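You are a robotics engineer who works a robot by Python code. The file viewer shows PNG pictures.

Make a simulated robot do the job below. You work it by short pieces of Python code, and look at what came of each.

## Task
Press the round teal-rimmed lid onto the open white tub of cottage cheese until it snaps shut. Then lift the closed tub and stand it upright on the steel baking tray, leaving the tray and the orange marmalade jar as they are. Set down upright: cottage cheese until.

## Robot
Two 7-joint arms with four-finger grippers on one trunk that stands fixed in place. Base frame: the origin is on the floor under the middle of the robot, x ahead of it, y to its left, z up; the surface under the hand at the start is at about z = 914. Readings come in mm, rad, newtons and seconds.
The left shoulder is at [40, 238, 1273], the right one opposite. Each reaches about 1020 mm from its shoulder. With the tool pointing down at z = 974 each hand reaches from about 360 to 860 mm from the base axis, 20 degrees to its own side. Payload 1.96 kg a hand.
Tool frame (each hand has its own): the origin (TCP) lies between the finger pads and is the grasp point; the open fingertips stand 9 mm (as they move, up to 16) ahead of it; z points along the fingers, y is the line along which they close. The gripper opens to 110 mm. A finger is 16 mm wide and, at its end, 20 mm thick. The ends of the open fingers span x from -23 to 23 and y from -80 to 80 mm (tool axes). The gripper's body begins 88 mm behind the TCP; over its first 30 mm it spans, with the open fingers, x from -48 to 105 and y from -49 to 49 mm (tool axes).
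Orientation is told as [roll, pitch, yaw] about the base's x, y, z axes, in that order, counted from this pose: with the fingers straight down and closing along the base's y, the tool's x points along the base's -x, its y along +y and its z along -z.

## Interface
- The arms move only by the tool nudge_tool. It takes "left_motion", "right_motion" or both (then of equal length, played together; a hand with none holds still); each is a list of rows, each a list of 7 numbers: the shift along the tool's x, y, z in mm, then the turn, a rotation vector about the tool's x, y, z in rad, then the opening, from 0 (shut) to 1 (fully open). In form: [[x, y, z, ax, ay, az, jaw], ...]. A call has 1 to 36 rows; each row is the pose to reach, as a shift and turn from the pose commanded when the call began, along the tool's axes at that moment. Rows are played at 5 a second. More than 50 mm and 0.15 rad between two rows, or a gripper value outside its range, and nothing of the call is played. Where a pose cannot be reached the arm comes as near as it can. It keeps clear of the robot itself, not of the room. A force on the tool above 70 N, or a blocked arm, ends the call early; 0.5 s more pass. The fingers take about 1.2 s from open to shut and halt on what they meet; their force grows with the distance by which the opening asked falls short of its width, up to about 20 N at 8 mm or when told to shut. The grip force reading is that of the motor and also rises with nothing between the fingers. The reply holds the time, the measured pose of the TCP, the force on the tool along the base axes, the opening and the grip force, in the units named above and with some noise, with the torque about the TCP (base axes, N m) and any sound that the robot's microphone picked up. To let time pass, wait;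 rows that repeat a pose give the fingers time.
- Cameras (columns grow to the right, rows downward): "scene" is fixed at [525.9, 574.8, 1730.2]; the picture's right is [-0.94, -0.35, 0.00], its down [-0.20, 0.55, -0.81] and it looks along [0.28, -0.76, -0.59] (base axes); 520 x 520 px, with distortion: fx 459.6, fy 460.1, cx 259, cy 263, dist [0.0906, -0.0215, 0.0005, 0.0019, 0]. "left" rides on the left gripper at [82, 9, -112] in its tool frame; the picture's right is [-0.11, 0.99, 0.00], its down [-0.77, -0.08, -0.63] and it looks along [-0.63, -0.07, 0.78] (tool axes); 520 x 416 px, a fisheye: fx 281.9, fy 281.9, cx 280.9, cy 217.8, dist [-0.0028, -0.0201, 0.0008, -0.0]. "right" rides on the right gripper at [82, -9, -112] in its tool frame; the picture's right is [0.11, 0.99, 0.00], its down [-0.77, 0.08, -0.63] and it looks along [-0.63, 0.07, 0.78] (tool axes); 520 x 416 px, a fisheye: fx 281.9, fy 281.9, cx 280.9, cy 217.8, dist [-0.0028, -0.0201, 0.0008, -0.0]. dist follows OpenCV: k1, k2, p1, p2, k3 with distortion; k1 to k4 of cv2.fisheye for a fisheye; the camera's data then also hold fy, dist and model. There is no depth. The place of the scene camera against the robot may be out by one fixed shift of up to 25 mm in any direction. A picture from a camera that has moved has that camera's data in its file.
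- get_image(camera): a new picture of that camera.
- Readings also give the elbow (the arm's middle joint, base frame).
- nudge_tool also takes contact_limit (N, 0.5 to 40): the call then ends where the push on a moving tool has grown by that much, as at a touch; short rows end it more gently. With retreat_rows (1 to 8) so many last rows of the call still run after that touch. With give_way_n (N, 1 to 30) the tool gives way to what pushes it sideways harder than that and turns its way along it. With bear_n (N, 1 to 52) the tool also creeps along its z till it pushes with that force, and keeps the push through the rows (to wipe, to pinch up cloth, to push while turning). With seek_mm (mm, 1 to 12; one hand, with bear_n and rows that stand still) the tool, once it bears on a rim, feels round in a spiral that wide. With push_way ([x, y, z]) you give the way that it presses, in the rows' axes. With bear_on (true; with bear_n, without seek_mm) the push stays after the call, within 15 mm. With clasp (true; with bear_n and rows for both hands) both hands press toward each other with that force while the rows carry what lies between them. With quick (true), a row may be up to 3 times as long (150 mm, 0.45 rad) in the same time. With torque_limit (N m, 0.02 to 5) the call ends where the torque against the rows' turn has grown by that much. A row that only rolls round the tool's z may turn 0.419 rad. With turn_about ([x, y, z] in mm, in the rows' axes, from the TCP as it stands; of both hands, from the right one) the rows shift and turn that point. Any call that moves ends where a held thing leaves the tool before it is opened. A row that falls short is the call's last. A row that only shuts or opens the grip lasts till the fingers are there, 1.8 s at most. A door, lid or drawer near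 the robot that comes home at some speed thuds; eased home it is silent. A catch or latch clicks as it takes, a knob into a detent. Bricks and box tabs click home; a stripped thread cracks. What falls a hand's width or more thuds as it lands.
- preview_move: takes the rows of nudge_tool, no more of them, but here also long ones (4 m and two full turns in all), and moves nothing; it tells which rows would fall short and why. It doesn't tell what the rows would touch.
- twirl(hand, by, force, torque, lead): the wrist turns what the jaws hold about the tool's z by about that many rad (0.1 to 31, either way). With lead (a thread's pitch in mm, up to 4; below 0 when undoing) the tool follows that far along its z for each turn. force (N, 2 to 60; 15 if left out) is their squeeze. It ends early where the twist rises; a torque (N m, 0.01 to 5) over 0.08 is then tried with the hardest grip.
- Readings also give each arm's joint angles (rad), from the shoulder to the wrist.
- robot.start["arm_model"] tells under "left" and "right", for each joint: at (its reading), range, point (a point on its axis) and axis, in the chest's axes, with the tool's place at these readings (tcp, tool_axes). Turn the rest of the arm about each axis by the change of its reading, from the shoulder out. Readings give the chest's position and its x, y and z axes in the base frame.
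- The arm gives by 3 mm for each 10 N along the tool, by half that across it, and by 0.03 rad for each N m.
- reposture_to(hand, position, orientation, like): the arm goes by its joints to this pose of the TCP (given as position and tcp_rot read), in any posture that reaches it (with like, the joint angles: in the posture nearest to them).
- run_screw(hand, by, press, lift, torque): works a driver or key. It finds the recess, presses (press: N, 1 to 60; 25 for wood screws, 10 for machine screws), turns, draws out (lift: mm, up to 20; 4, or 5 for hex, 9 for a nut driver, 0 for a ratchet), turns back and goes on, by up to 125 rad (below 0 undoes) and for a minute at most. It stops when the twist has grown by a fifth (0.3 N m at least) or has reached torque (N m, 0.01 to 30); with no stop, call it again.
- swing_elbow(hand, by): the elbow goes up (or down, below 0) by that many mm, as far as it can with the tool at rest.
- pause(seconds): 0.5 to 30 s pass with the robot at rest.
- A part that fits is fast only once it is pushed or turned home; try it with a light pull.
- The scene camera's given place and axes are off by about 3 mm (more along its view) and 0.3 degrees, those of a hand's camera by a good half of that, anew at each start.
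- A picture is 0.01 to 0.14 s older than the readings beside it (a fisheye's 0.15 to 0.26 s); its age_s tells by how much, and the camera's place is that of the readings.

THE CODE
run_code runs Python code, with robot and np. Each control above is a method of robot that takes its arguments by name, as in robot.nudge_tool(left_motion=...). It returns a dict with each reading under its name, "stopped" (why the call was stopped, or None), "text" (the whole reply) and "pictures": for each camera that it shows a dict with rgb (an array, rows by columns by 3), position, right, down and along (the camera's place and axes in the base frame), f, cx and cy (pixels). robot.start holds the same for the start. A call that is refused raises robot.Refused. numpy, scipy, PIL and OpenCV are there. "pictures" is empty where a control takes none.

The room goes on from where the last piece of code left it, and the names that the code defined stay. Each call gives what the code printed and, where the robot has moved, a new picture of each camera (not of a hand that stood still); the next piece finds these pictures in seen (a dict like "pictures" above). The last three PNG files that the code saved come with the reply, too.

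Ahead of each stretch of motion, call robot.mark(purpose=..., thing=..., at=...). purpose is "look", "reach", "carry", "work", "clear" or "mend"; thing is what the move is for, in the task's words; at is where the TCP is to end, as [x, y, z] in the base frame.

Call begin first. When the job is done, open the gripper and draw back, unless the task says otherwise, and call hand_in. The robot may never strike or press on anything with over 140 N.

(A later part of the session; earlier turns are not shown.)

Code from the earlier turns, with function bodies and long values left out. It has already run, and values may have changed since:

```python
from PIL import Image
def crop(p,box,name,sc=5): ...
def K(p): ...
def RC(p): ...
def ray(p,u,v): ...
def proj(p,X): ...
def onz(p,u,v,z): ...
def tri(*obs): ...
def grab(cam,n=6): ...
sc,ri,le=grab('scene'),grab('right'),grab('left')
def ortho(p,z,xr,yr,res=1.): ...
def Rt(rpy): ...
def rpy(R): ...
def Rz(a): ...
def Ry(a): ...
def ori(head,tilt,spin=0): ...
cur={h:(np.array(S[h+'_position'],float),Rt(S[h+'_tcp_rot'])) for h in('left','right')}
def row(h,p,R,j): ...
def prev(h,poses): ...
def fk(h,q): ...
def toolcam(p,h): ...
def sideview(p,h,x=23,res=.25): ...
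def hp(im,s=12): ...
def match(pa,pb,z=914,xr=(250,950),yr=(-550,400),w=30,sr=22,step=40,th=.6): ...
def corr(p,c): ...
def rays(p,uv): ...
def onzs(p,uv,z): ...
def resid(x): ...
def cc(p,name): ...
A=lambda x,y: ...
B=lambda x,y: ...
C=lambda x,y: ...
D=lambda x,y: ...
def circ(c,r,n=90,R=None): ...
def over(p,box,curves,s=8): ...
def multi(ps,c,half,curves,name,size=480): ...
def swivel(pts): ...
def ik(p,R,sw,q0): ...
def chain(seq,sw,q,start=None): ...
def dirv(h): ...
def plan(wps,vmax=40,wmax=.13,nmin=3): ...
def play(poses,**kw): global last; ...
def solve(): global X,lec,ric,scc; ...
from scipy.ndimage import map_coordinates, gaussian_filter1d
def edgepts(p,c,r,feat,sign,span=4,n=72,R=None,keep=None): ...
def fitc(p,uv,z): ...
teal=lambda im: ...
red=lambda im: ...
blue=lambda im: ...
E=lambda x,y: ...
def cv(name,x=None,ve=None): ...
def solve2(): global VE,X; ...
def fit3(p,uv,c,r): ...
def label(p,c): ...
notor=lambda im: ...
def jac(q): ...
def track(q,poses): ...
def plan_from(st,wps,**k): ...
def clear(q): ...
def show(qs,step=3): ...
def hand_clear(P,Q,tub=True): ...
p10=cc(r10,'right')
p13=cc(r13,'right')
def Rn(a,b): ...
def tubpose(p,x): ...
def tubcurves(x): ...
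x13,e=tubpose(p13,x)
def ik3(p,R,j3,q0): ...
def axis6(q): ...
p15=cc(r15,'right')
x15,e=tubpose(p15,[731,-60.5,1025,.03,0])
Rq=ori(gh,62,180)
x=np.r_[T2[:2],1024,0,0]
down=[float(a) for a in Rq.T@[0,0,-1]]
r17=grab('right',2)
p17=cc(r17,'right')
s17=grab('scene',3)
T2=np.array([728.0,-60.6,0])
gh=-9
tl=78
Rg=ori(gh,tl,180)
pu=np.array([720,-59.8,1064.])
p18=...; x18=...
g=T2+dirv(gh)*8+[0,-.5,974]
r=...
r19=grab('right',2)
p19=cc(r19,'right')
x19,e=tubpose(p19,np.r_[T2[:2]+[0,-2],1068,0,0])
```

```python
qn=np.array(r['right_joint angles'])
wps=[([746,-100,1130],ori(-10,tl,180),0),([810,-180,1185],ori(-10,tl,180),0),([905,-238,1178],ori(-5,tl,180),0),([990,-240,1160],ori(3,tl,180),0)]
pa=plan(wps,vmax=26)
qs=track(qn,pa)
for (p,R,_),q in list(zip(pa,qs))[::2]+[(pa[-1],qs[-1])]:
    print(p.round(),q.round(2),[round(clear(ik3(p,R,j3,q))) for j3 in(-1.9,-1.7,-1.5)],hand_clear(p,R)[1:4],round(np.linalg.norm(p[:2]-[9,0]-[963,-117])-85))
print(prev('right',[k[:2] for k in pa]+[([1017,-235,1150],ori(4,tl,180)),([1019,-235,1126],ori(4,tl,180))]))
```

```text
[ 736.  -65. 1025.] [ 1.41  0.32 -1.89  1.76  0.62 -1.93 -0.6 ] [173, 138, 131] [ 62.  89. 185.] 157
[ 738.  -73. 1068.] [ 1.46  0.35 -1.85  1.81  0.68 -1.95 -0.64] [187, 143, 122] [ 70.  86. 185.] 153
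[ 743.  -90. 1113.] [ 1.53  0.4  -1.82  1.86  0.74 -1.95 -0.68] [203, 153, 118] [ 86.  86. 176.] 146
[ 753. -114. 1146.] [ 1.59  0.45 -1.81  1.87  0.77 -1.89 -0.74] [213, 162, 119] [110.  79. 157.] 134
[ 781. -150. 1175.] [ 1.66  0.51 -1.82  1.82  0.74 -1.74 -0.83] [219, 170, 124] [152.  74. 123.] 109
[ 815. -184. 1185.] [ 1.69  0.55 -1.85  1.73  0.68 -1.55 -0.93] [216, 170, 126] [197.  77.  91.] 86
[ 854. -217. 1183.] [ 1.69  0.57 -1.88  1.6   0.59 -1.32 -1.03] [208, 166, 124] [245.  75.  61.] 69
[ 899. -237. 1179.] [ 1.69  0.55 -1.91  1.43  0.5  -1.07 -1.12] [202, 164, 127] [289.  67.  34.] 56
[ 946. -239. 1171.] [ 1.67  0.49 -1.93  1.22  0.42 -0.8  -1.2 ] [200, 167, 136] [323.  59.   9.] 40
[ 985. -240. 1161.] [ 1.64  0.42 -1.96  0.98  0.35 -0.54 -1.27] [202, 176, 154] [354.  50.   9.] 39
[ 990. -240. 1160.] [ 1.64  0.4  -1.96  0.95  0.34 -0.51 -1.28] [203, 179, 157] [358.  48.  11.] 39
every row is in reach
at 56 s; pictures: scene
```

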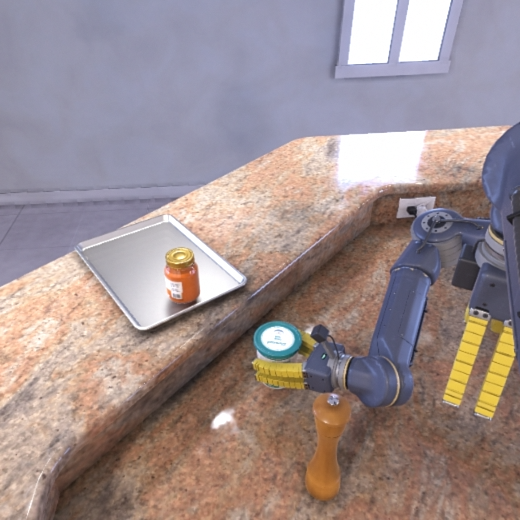

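```python
wps=[([746,-100,1130],ori(-10,tl,180),0),([810,-180,1185],ori(-10,tl,180),0),([905,-241,1178],ori(-5,tl,180),0),([1005,-241,1158],ori(3,tl,180),0)]
r=play(plan(wps,vmax=26))
r20=grab('right',3);p20=cc(r20,'right');s20=grab('scene',3)
x20,e=tubpose(p20,[996,-241,1207,0,0]);print(x20,e)
rimline=np.linspace([846,-194.6,1082],[1161,-395.5,1081],80)
jarc=[circ([963,-117,1177],29),circ([963,-117,1140],36),circ([963,-117,1075],36)]
Image.fromarray(over(p20,(0,0,520,416),tubcurves(x20)+[rimline,circ([1010,-234,1068],36.5)]+jarc,2)).save('a.png')
Image.fromarray(over(cc(s20,'scene'),(60,160,320,350),[rimline,circ([1010,-234,1068],36.5)],4)).save('b.png')
```

```text
time_s: 60.4
right_position: [1003.6, -242.2, 1159.8]
right_tcp_rot: [0.013, 1.364, -3.08]
right_ft_force: [0.2, 0.1, -4.7]
right_moment: [-0.03, -0.05, 0.01]
right_finger_gap: 83.8
right_finger_force: 15.5
right_joint angles: [1.62, 0.363, -1.963, 0.848, 0.34, -0.442, -1.311]
right_elbow: [463.9, -366.4, 1282.6]
right joints allow a turn about the tool's z of: [6.283, -2.443]
stopped None rows 21 cmd [1005. -241. 1158.] [ 0.     1.361 -3.089]
right pos sd [0. 0. 0.]
scene pos sd [0. 0. 0.]
[ 993.247 -241.226 1208.843   -0.006    0.005] 0.007
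at 60 s; pictures: scene, right, a.png, b.png
```

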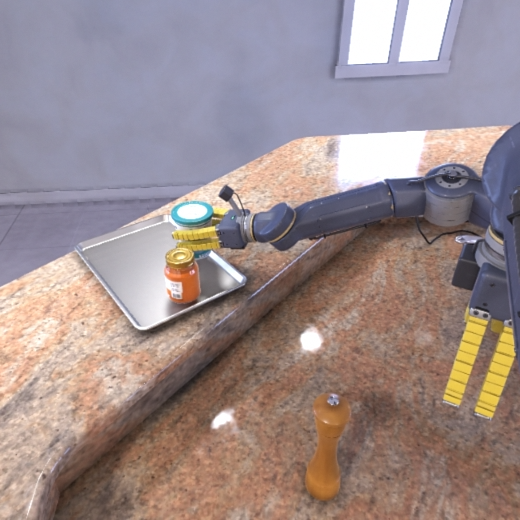

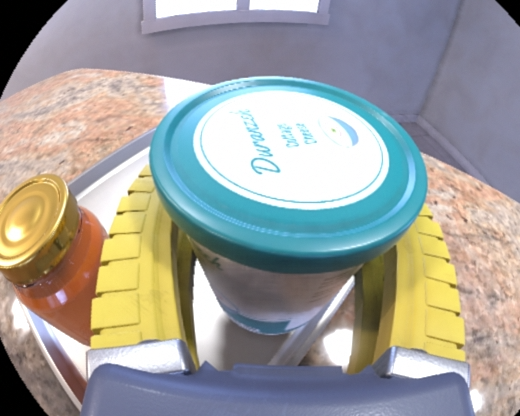

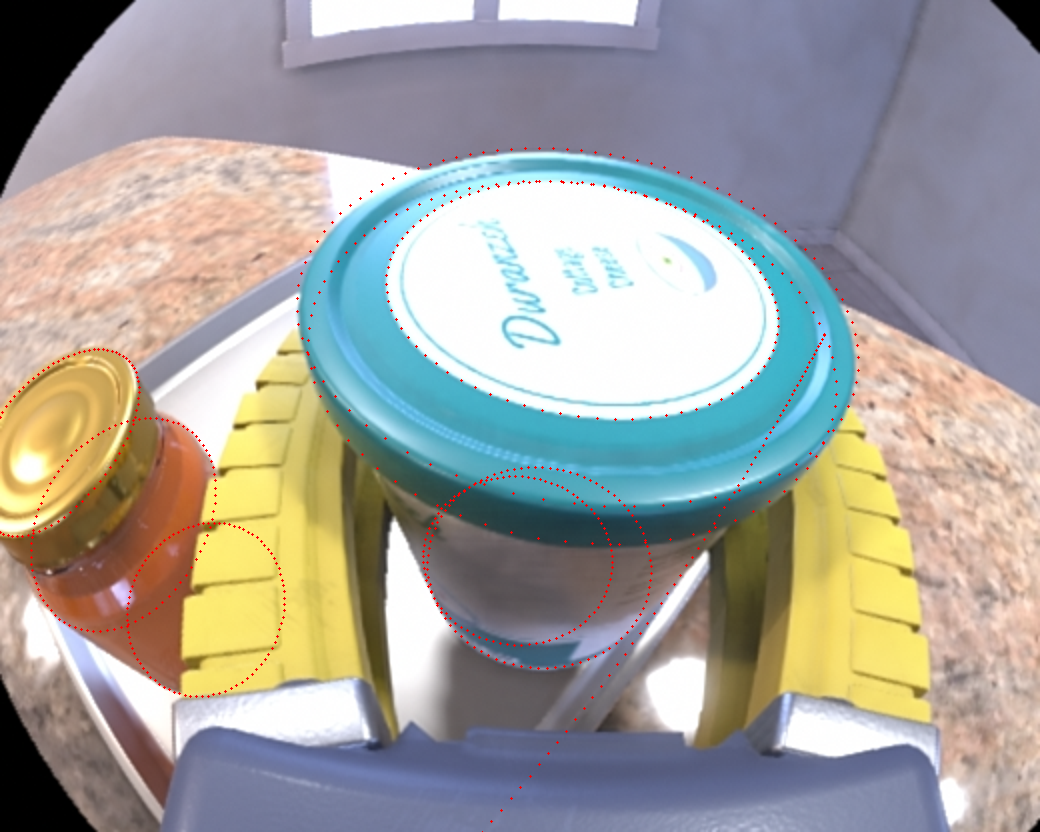

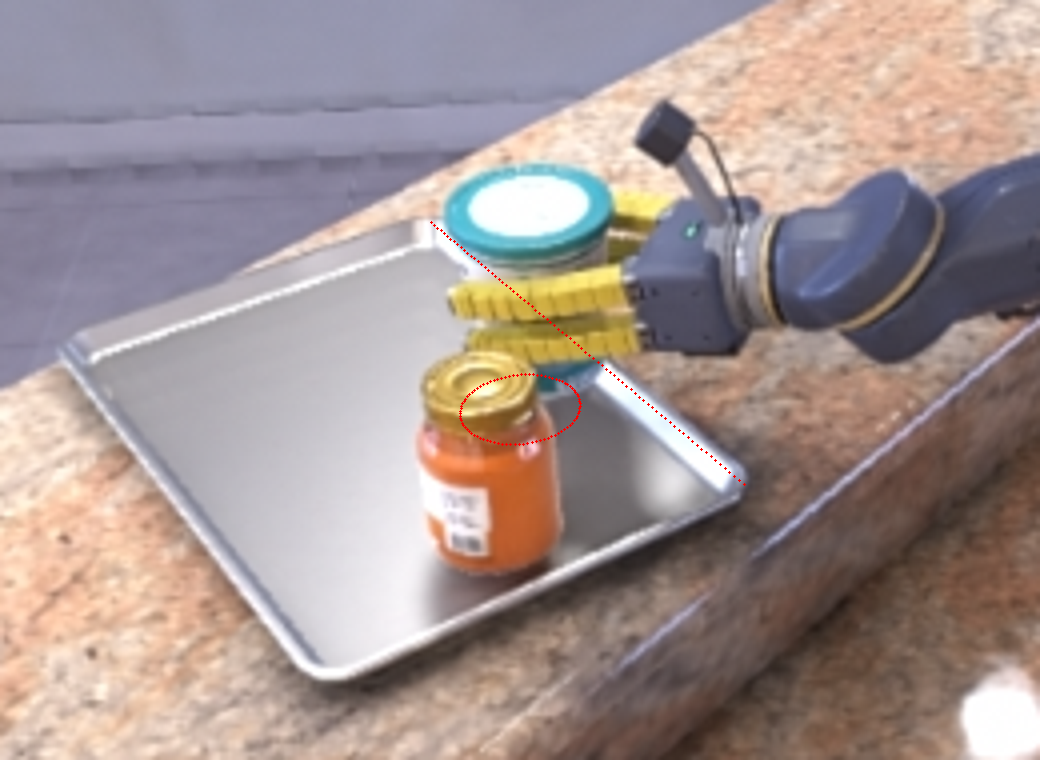

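```python
vv=lambda P:round(float((P[:2]-[846,-194.6])@[.538,.843]),1)
for z in(1060,1064,1068): print(z,[vv(onz(p20,u,v,z)) for u,v in[(269,361),(287,335)]],[vv(onz(cv('sc'),60+u/5-.5,190+v/5-.5,z)) for u,v in[(875,462),(720,320)]])
Rf=ori(4,78,180);PF=np.array([1020,-233,0.])
r=play([(np.array([1011,-238,1155.]),ori(3.5,78,180),0),(np.array([1018,-234,1149.]),Rf,0),(PF+[0,0,1142],Rf,0),(PF+[0,0,1137],Rf,0)])
if not r['stopped']:
    r=play([(PF+[0,0,z],Rf,0) for z in np.arange(1134.5,1114,-2.5)],contact_limit=5)
r21=grab('right',3);p21=cc(r21,'right');s21=grab('scene',3)
x21,e=tubpose(p21,[1009,-234,r['right_position'][2]+49,0,0]);print(x21,e,vv(x21))
crop(s21,(130,170,300,320),'b.png',5)
```

```text
1060 [9.6, 11.2] [7.4, 4.0]
1064 [9.4, 11.0] [10.2, 6.7]
1068 [9.2, 10.8] [13.0, 9.5]
time_s: 61.5
right_position: [1019.4, -231.7, 1135.2]
right_tcp_rot: [0.004, 1.364, -3.073]
right_ft_force: [-0.1, -0.9, -4.7]
right_moment: [-0.06, -0.02, 0.01]
right_finger_gap: 83.8
right_finger_force: 15.2
right_joint angles: [1.562, 0.297, -1.946, 0.7, 0.278, -0.347, -1.316]
right_elbow: [474.0, -340.7, 1256.9]
right joints allow a turn about the tool's z of: [6.283, -2.443]
stopped None rows 4 cmd [1020. -233. 1137.] [ 0.     1.361 -3.072]
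time_s: 62.9
right_position: [1020.9, -232.8, 1132.5]
right_tcp_rot: [-0.006, 1.364, -3.082]
right_ft_force: [0.1, -0.1, -2.7]
right_moment: [0.07, -0.02, 0.0]
right_finger_gap: 83.8
right_finger_force: 15.3
right_joint angles: [1.553, 0.288, -1.943, 0.677, 0.271, -0.333, -1.318]
right_elbow: [472.5, -333.7, 1251.6]
right joints allow a turn about the tool's z of: [6.283, -2.443]
stopped in row 5 (right hand): the force on the tool changed by as much as was asked; the commanded pose now lies on the row's line, as far along as the tool got
stopped stopped in row 5 (right hand): the force on the tool changed by as much as was asked; the commanded pose now lies on the row's line, as far along as the tool got rows 9 cmd [1020.  -233.  1114.5] [ 0.     1.361 -3.072]
right pos sd [0. 0. 0.]
scene pos sd [0. 0. 0.]
[1009.55  -232.62  1182.765   -0.005    0.003] 0.014 55.9
at 63 s; pictures: scene, right, b.png
```

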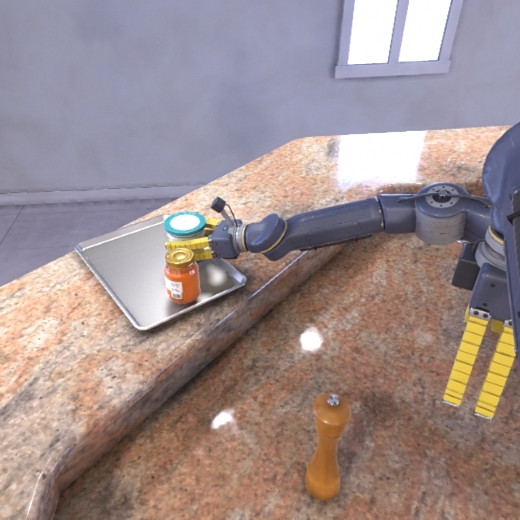

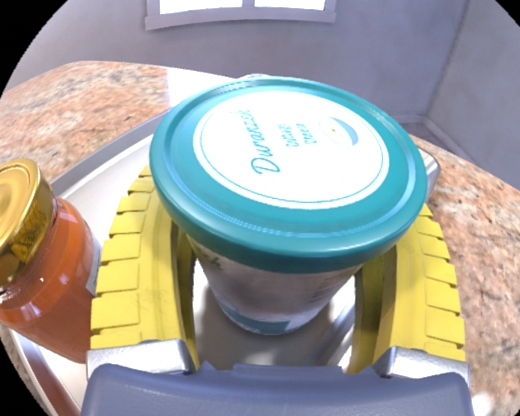

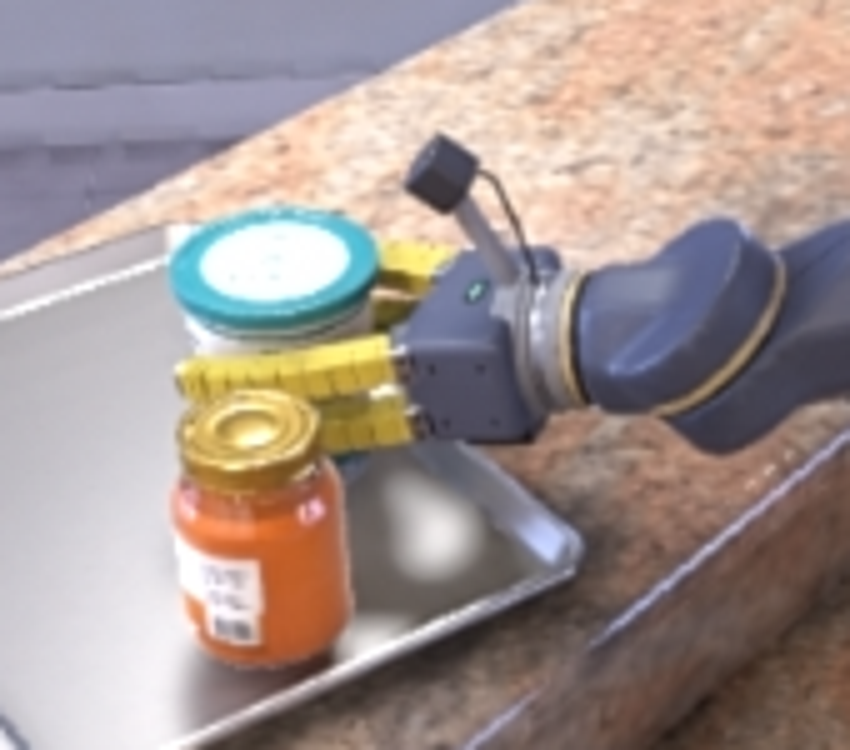

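```python
cur['right']=(np.array([1020.3,-233,1132.7]),Rf)
pd=np.array([1020.3,-233,1131.0])
robot.mark(purpose='clear',thing='closed tub of cottage cheese',at=[860,-258,1200])
r=play([(pd,Rf,0),(pd,Rf,.96)])
if not r['stopped'] and r['right_finger_gap']>102 and np.linalg.norm(r['right_ft_force'])<3:
    r=play(plan([(pd-dirv(4)*28+[0,-5,2],Rf,.96),(pd-dirv(4)*62+[0,-14,10],Rf,.96),([860,-258,1200],ori(0,78,180),1)],vmax=22))
r22=grab('right',3);p22=cc(r22,'right');s22=grab('scene',4);l22=grab('left',3)
x22,e=tubpose(p22,[1009.5,-233,1181,0,0]);print(x22,e,vv(x22))
Image.fromarray(over(p22,(130,20,430,260),[],4)).save('a.png')
Image.fromarray(np.hstack([over(p,(60,170,280,350),[],3) for p in(sc,s22)])).save('b.png')
Image.fromarray((np.abs(s22['rgb']-sc['rgb'])*3).clip(0,255).astype(np.uint8)).resize((1040,1040)).save('c.png')
```

```text
time_s: 63.8
right_position: [1020.7, -233.8, 1129.7]
right_tcp_rot: [-0.003, 1.364, -3.071]
right_ft_force: [-0.4, 0.6, 0.0]
right_moment: [0.0, 0.0, 0.0]
right_finger_gap: 105.4
right_finger_force: 0.9
right_joint angles: [1.548, 0.288, -1.937, 0.668, 0.251, -0.314, -1.318]
right_elbow: [473.2, -335.4, 1248.5]
right joints allow a turn about the tool's z of: [6.283, -2.443]
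stopped None rows 2 cmd [1020.3 -233.  1131. ] [ 0.     1.361 -3.072]
time_s: 66.4
right_position: [861.8, -259.6, 1199.0]
right_tcp_rot: [0.019, 1.363, -3.122]
right_ft_force: [0.2, 0.3, -0.5]
right_moment: [0.0, -0.01, 0.0]
right_finger_gap: 109.7
right_finger_force: 0.0
right_joint angles: [1.716, 0.691, -1.878, 1.599, 0.464, -1.0, -1.201]
right_elbow: [399.1, -498.6, 1315.7]
right joints allow a turn about the tool's z of: [6.283, -2.443]
stopped None rows 11 cmd [ 860. -258. 1200.] [ 0.     1.361 -3.142]
right pos sd [0. 0. 0.]
scene pos sd [0. 0. 0.]
left pos sd [0. 0. 0.]
[1011.069 -234.351 1183.486   -0.023   -0.002] 0.277 55.3
at 66 s; pictures: scene, right, a.png, b.png, c.png
```

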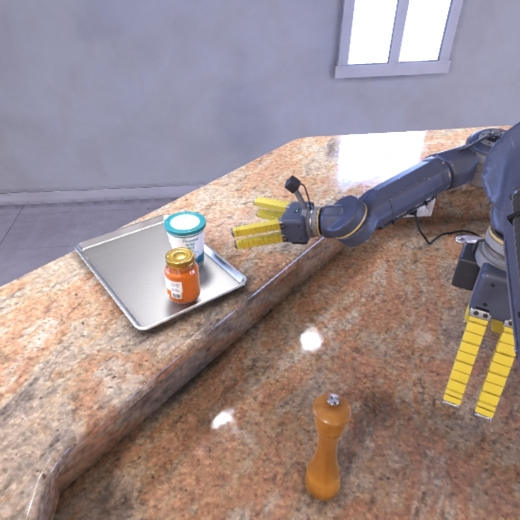

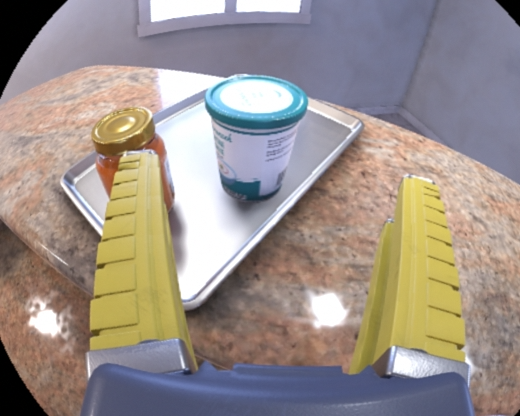

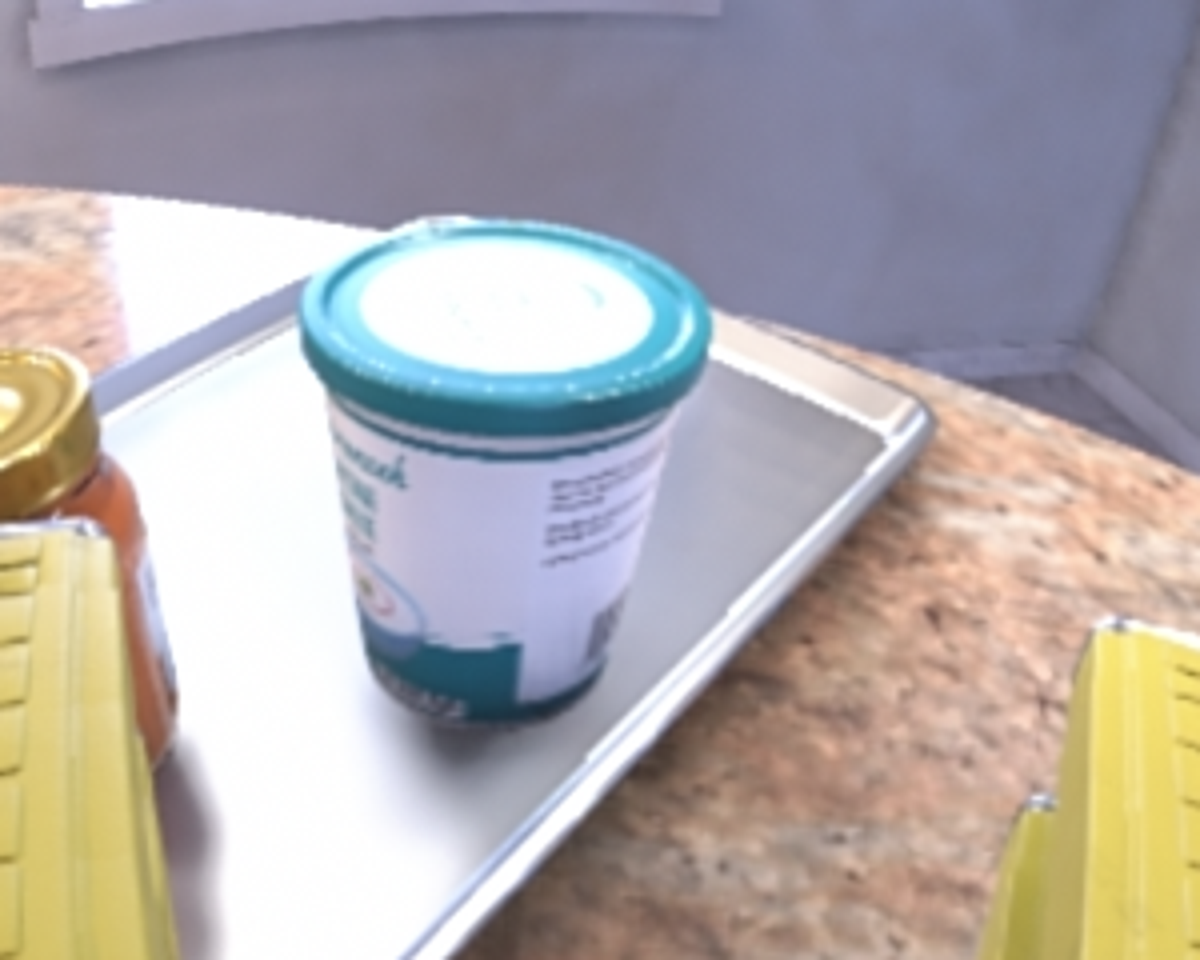

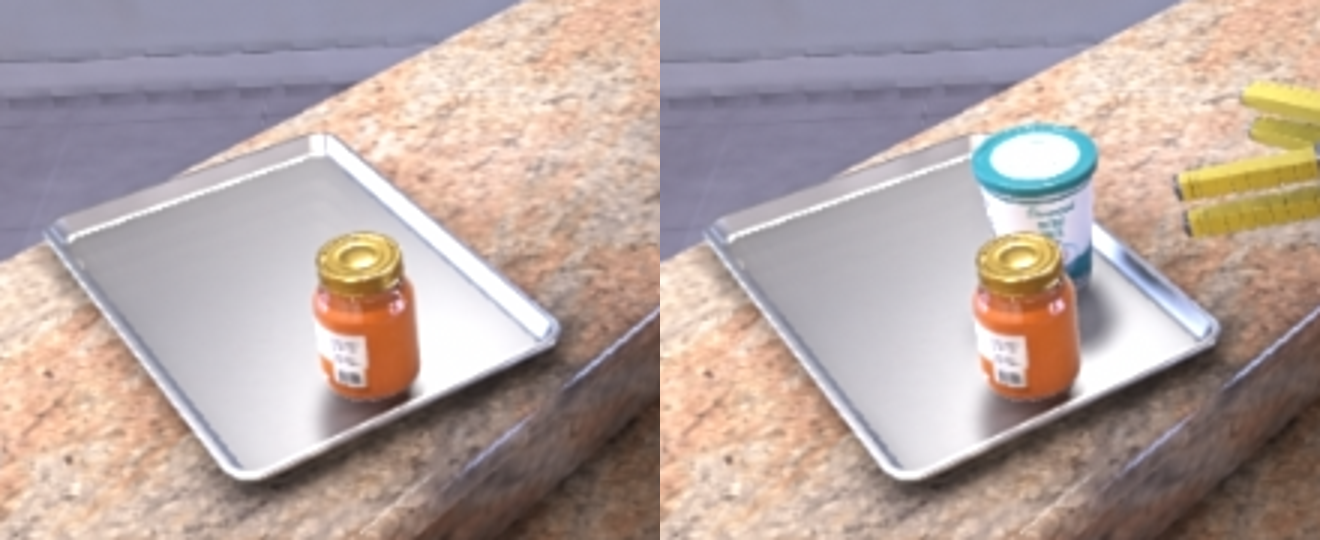

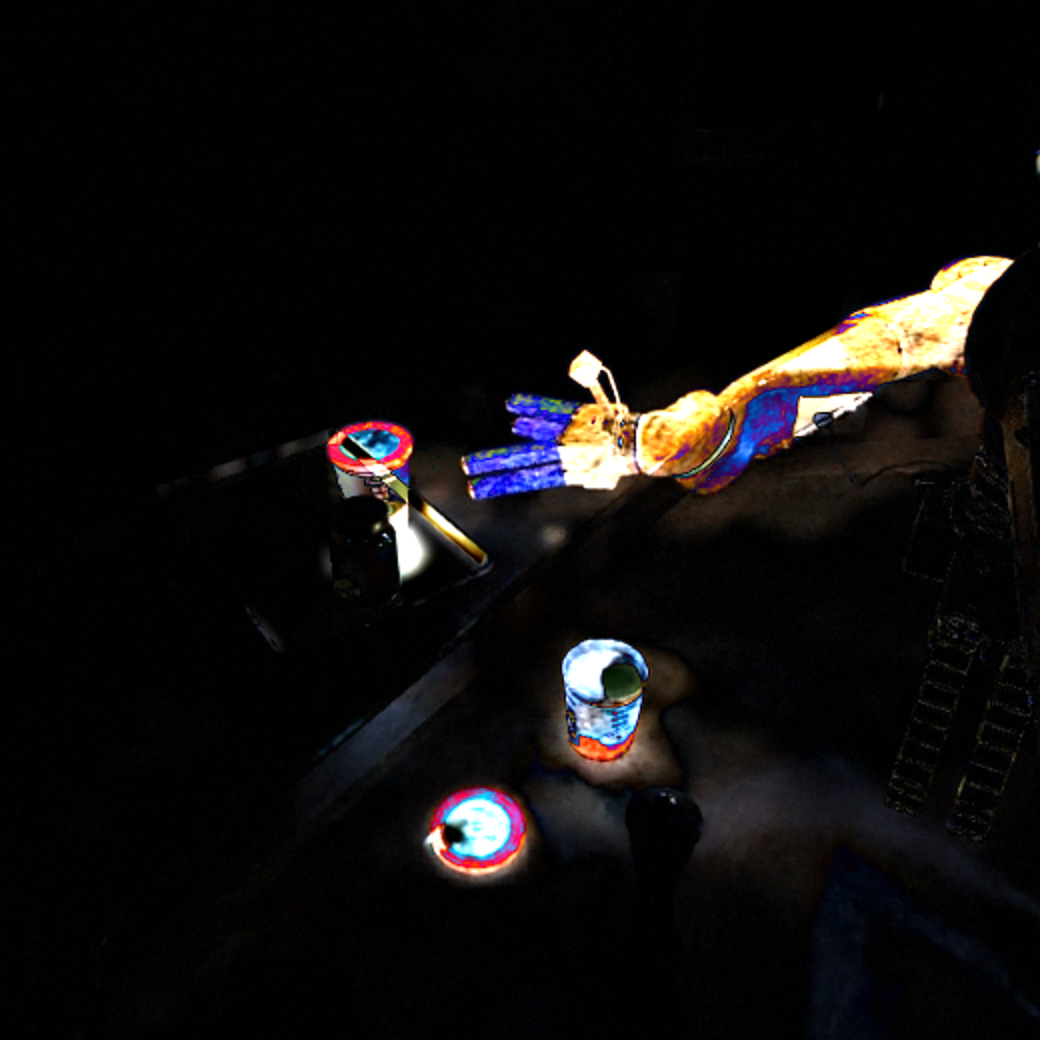

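```python
def gapm(p,x):
    R=Rn(*x[3:]);n=R[:,2];d=p['position']-x[:3];d-=n*(d@n);d/=np.linalg.norm(d);e=np.cross(n,d)
    hs=np.arange(-24,-2,.05);out=[]
    for rr in(48.3,44.8):
        prof=0
        for a in np.linspace(-.25,.25,21):
            uv=proj(p,x[:3]+rr*(d*np.cos(a)+e*np.sin(a))+hs[:,None]*n);prof=prof+map_coordinates(p['rgb'][...,0],[uv[:,1],uv[:,0]],order=3)
        g=-gaussian_filter1d(prof,3,order=1);pk=[i for i in range(1,len(g)-1) if g[i]>g[i-1] and g[i]>=g[i+1] and g[i]>.25*g.max()]
        out.append(hs[pk].round(2))
    return out,round(out[0][-1]-out[1][0],2)
x10,_=tubpose(p10,[692.5,-136.2,1024,0,0])
for nm,p,x in[('snapped 1',p10,x10),('popped',p13,x13),('popped',p15,x15),('snapped 2',p18,x18),('now',p22,np.r_[x22[:3],0,0])]: print(nm,gapm(p,x))
```

```text
snapped 1 ([array([-11.3,  -7.6]), array([-15.4, -11.5])], np.float64(7.8))
popped ([array([-12.85,  -7.65]), array([-16.85, -11.3 ])], np.float64(9.2))
popped ([array([-13.15,  -7.7 ]), array([-17.2, -11.4])], np.float64(9.5))
snapped 2 ([array([-10.9 ,  -7.65]), array([-15.35, -11.95])], np.float64(7.7))
now ([array([-13.4,  -7.6]), array([-15.8,  -9.9])], np.float64(8.2))
at 66 s; pictures: none, as the robot has not moved
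```

Request:
hand_in()

```text
Handed in.
```

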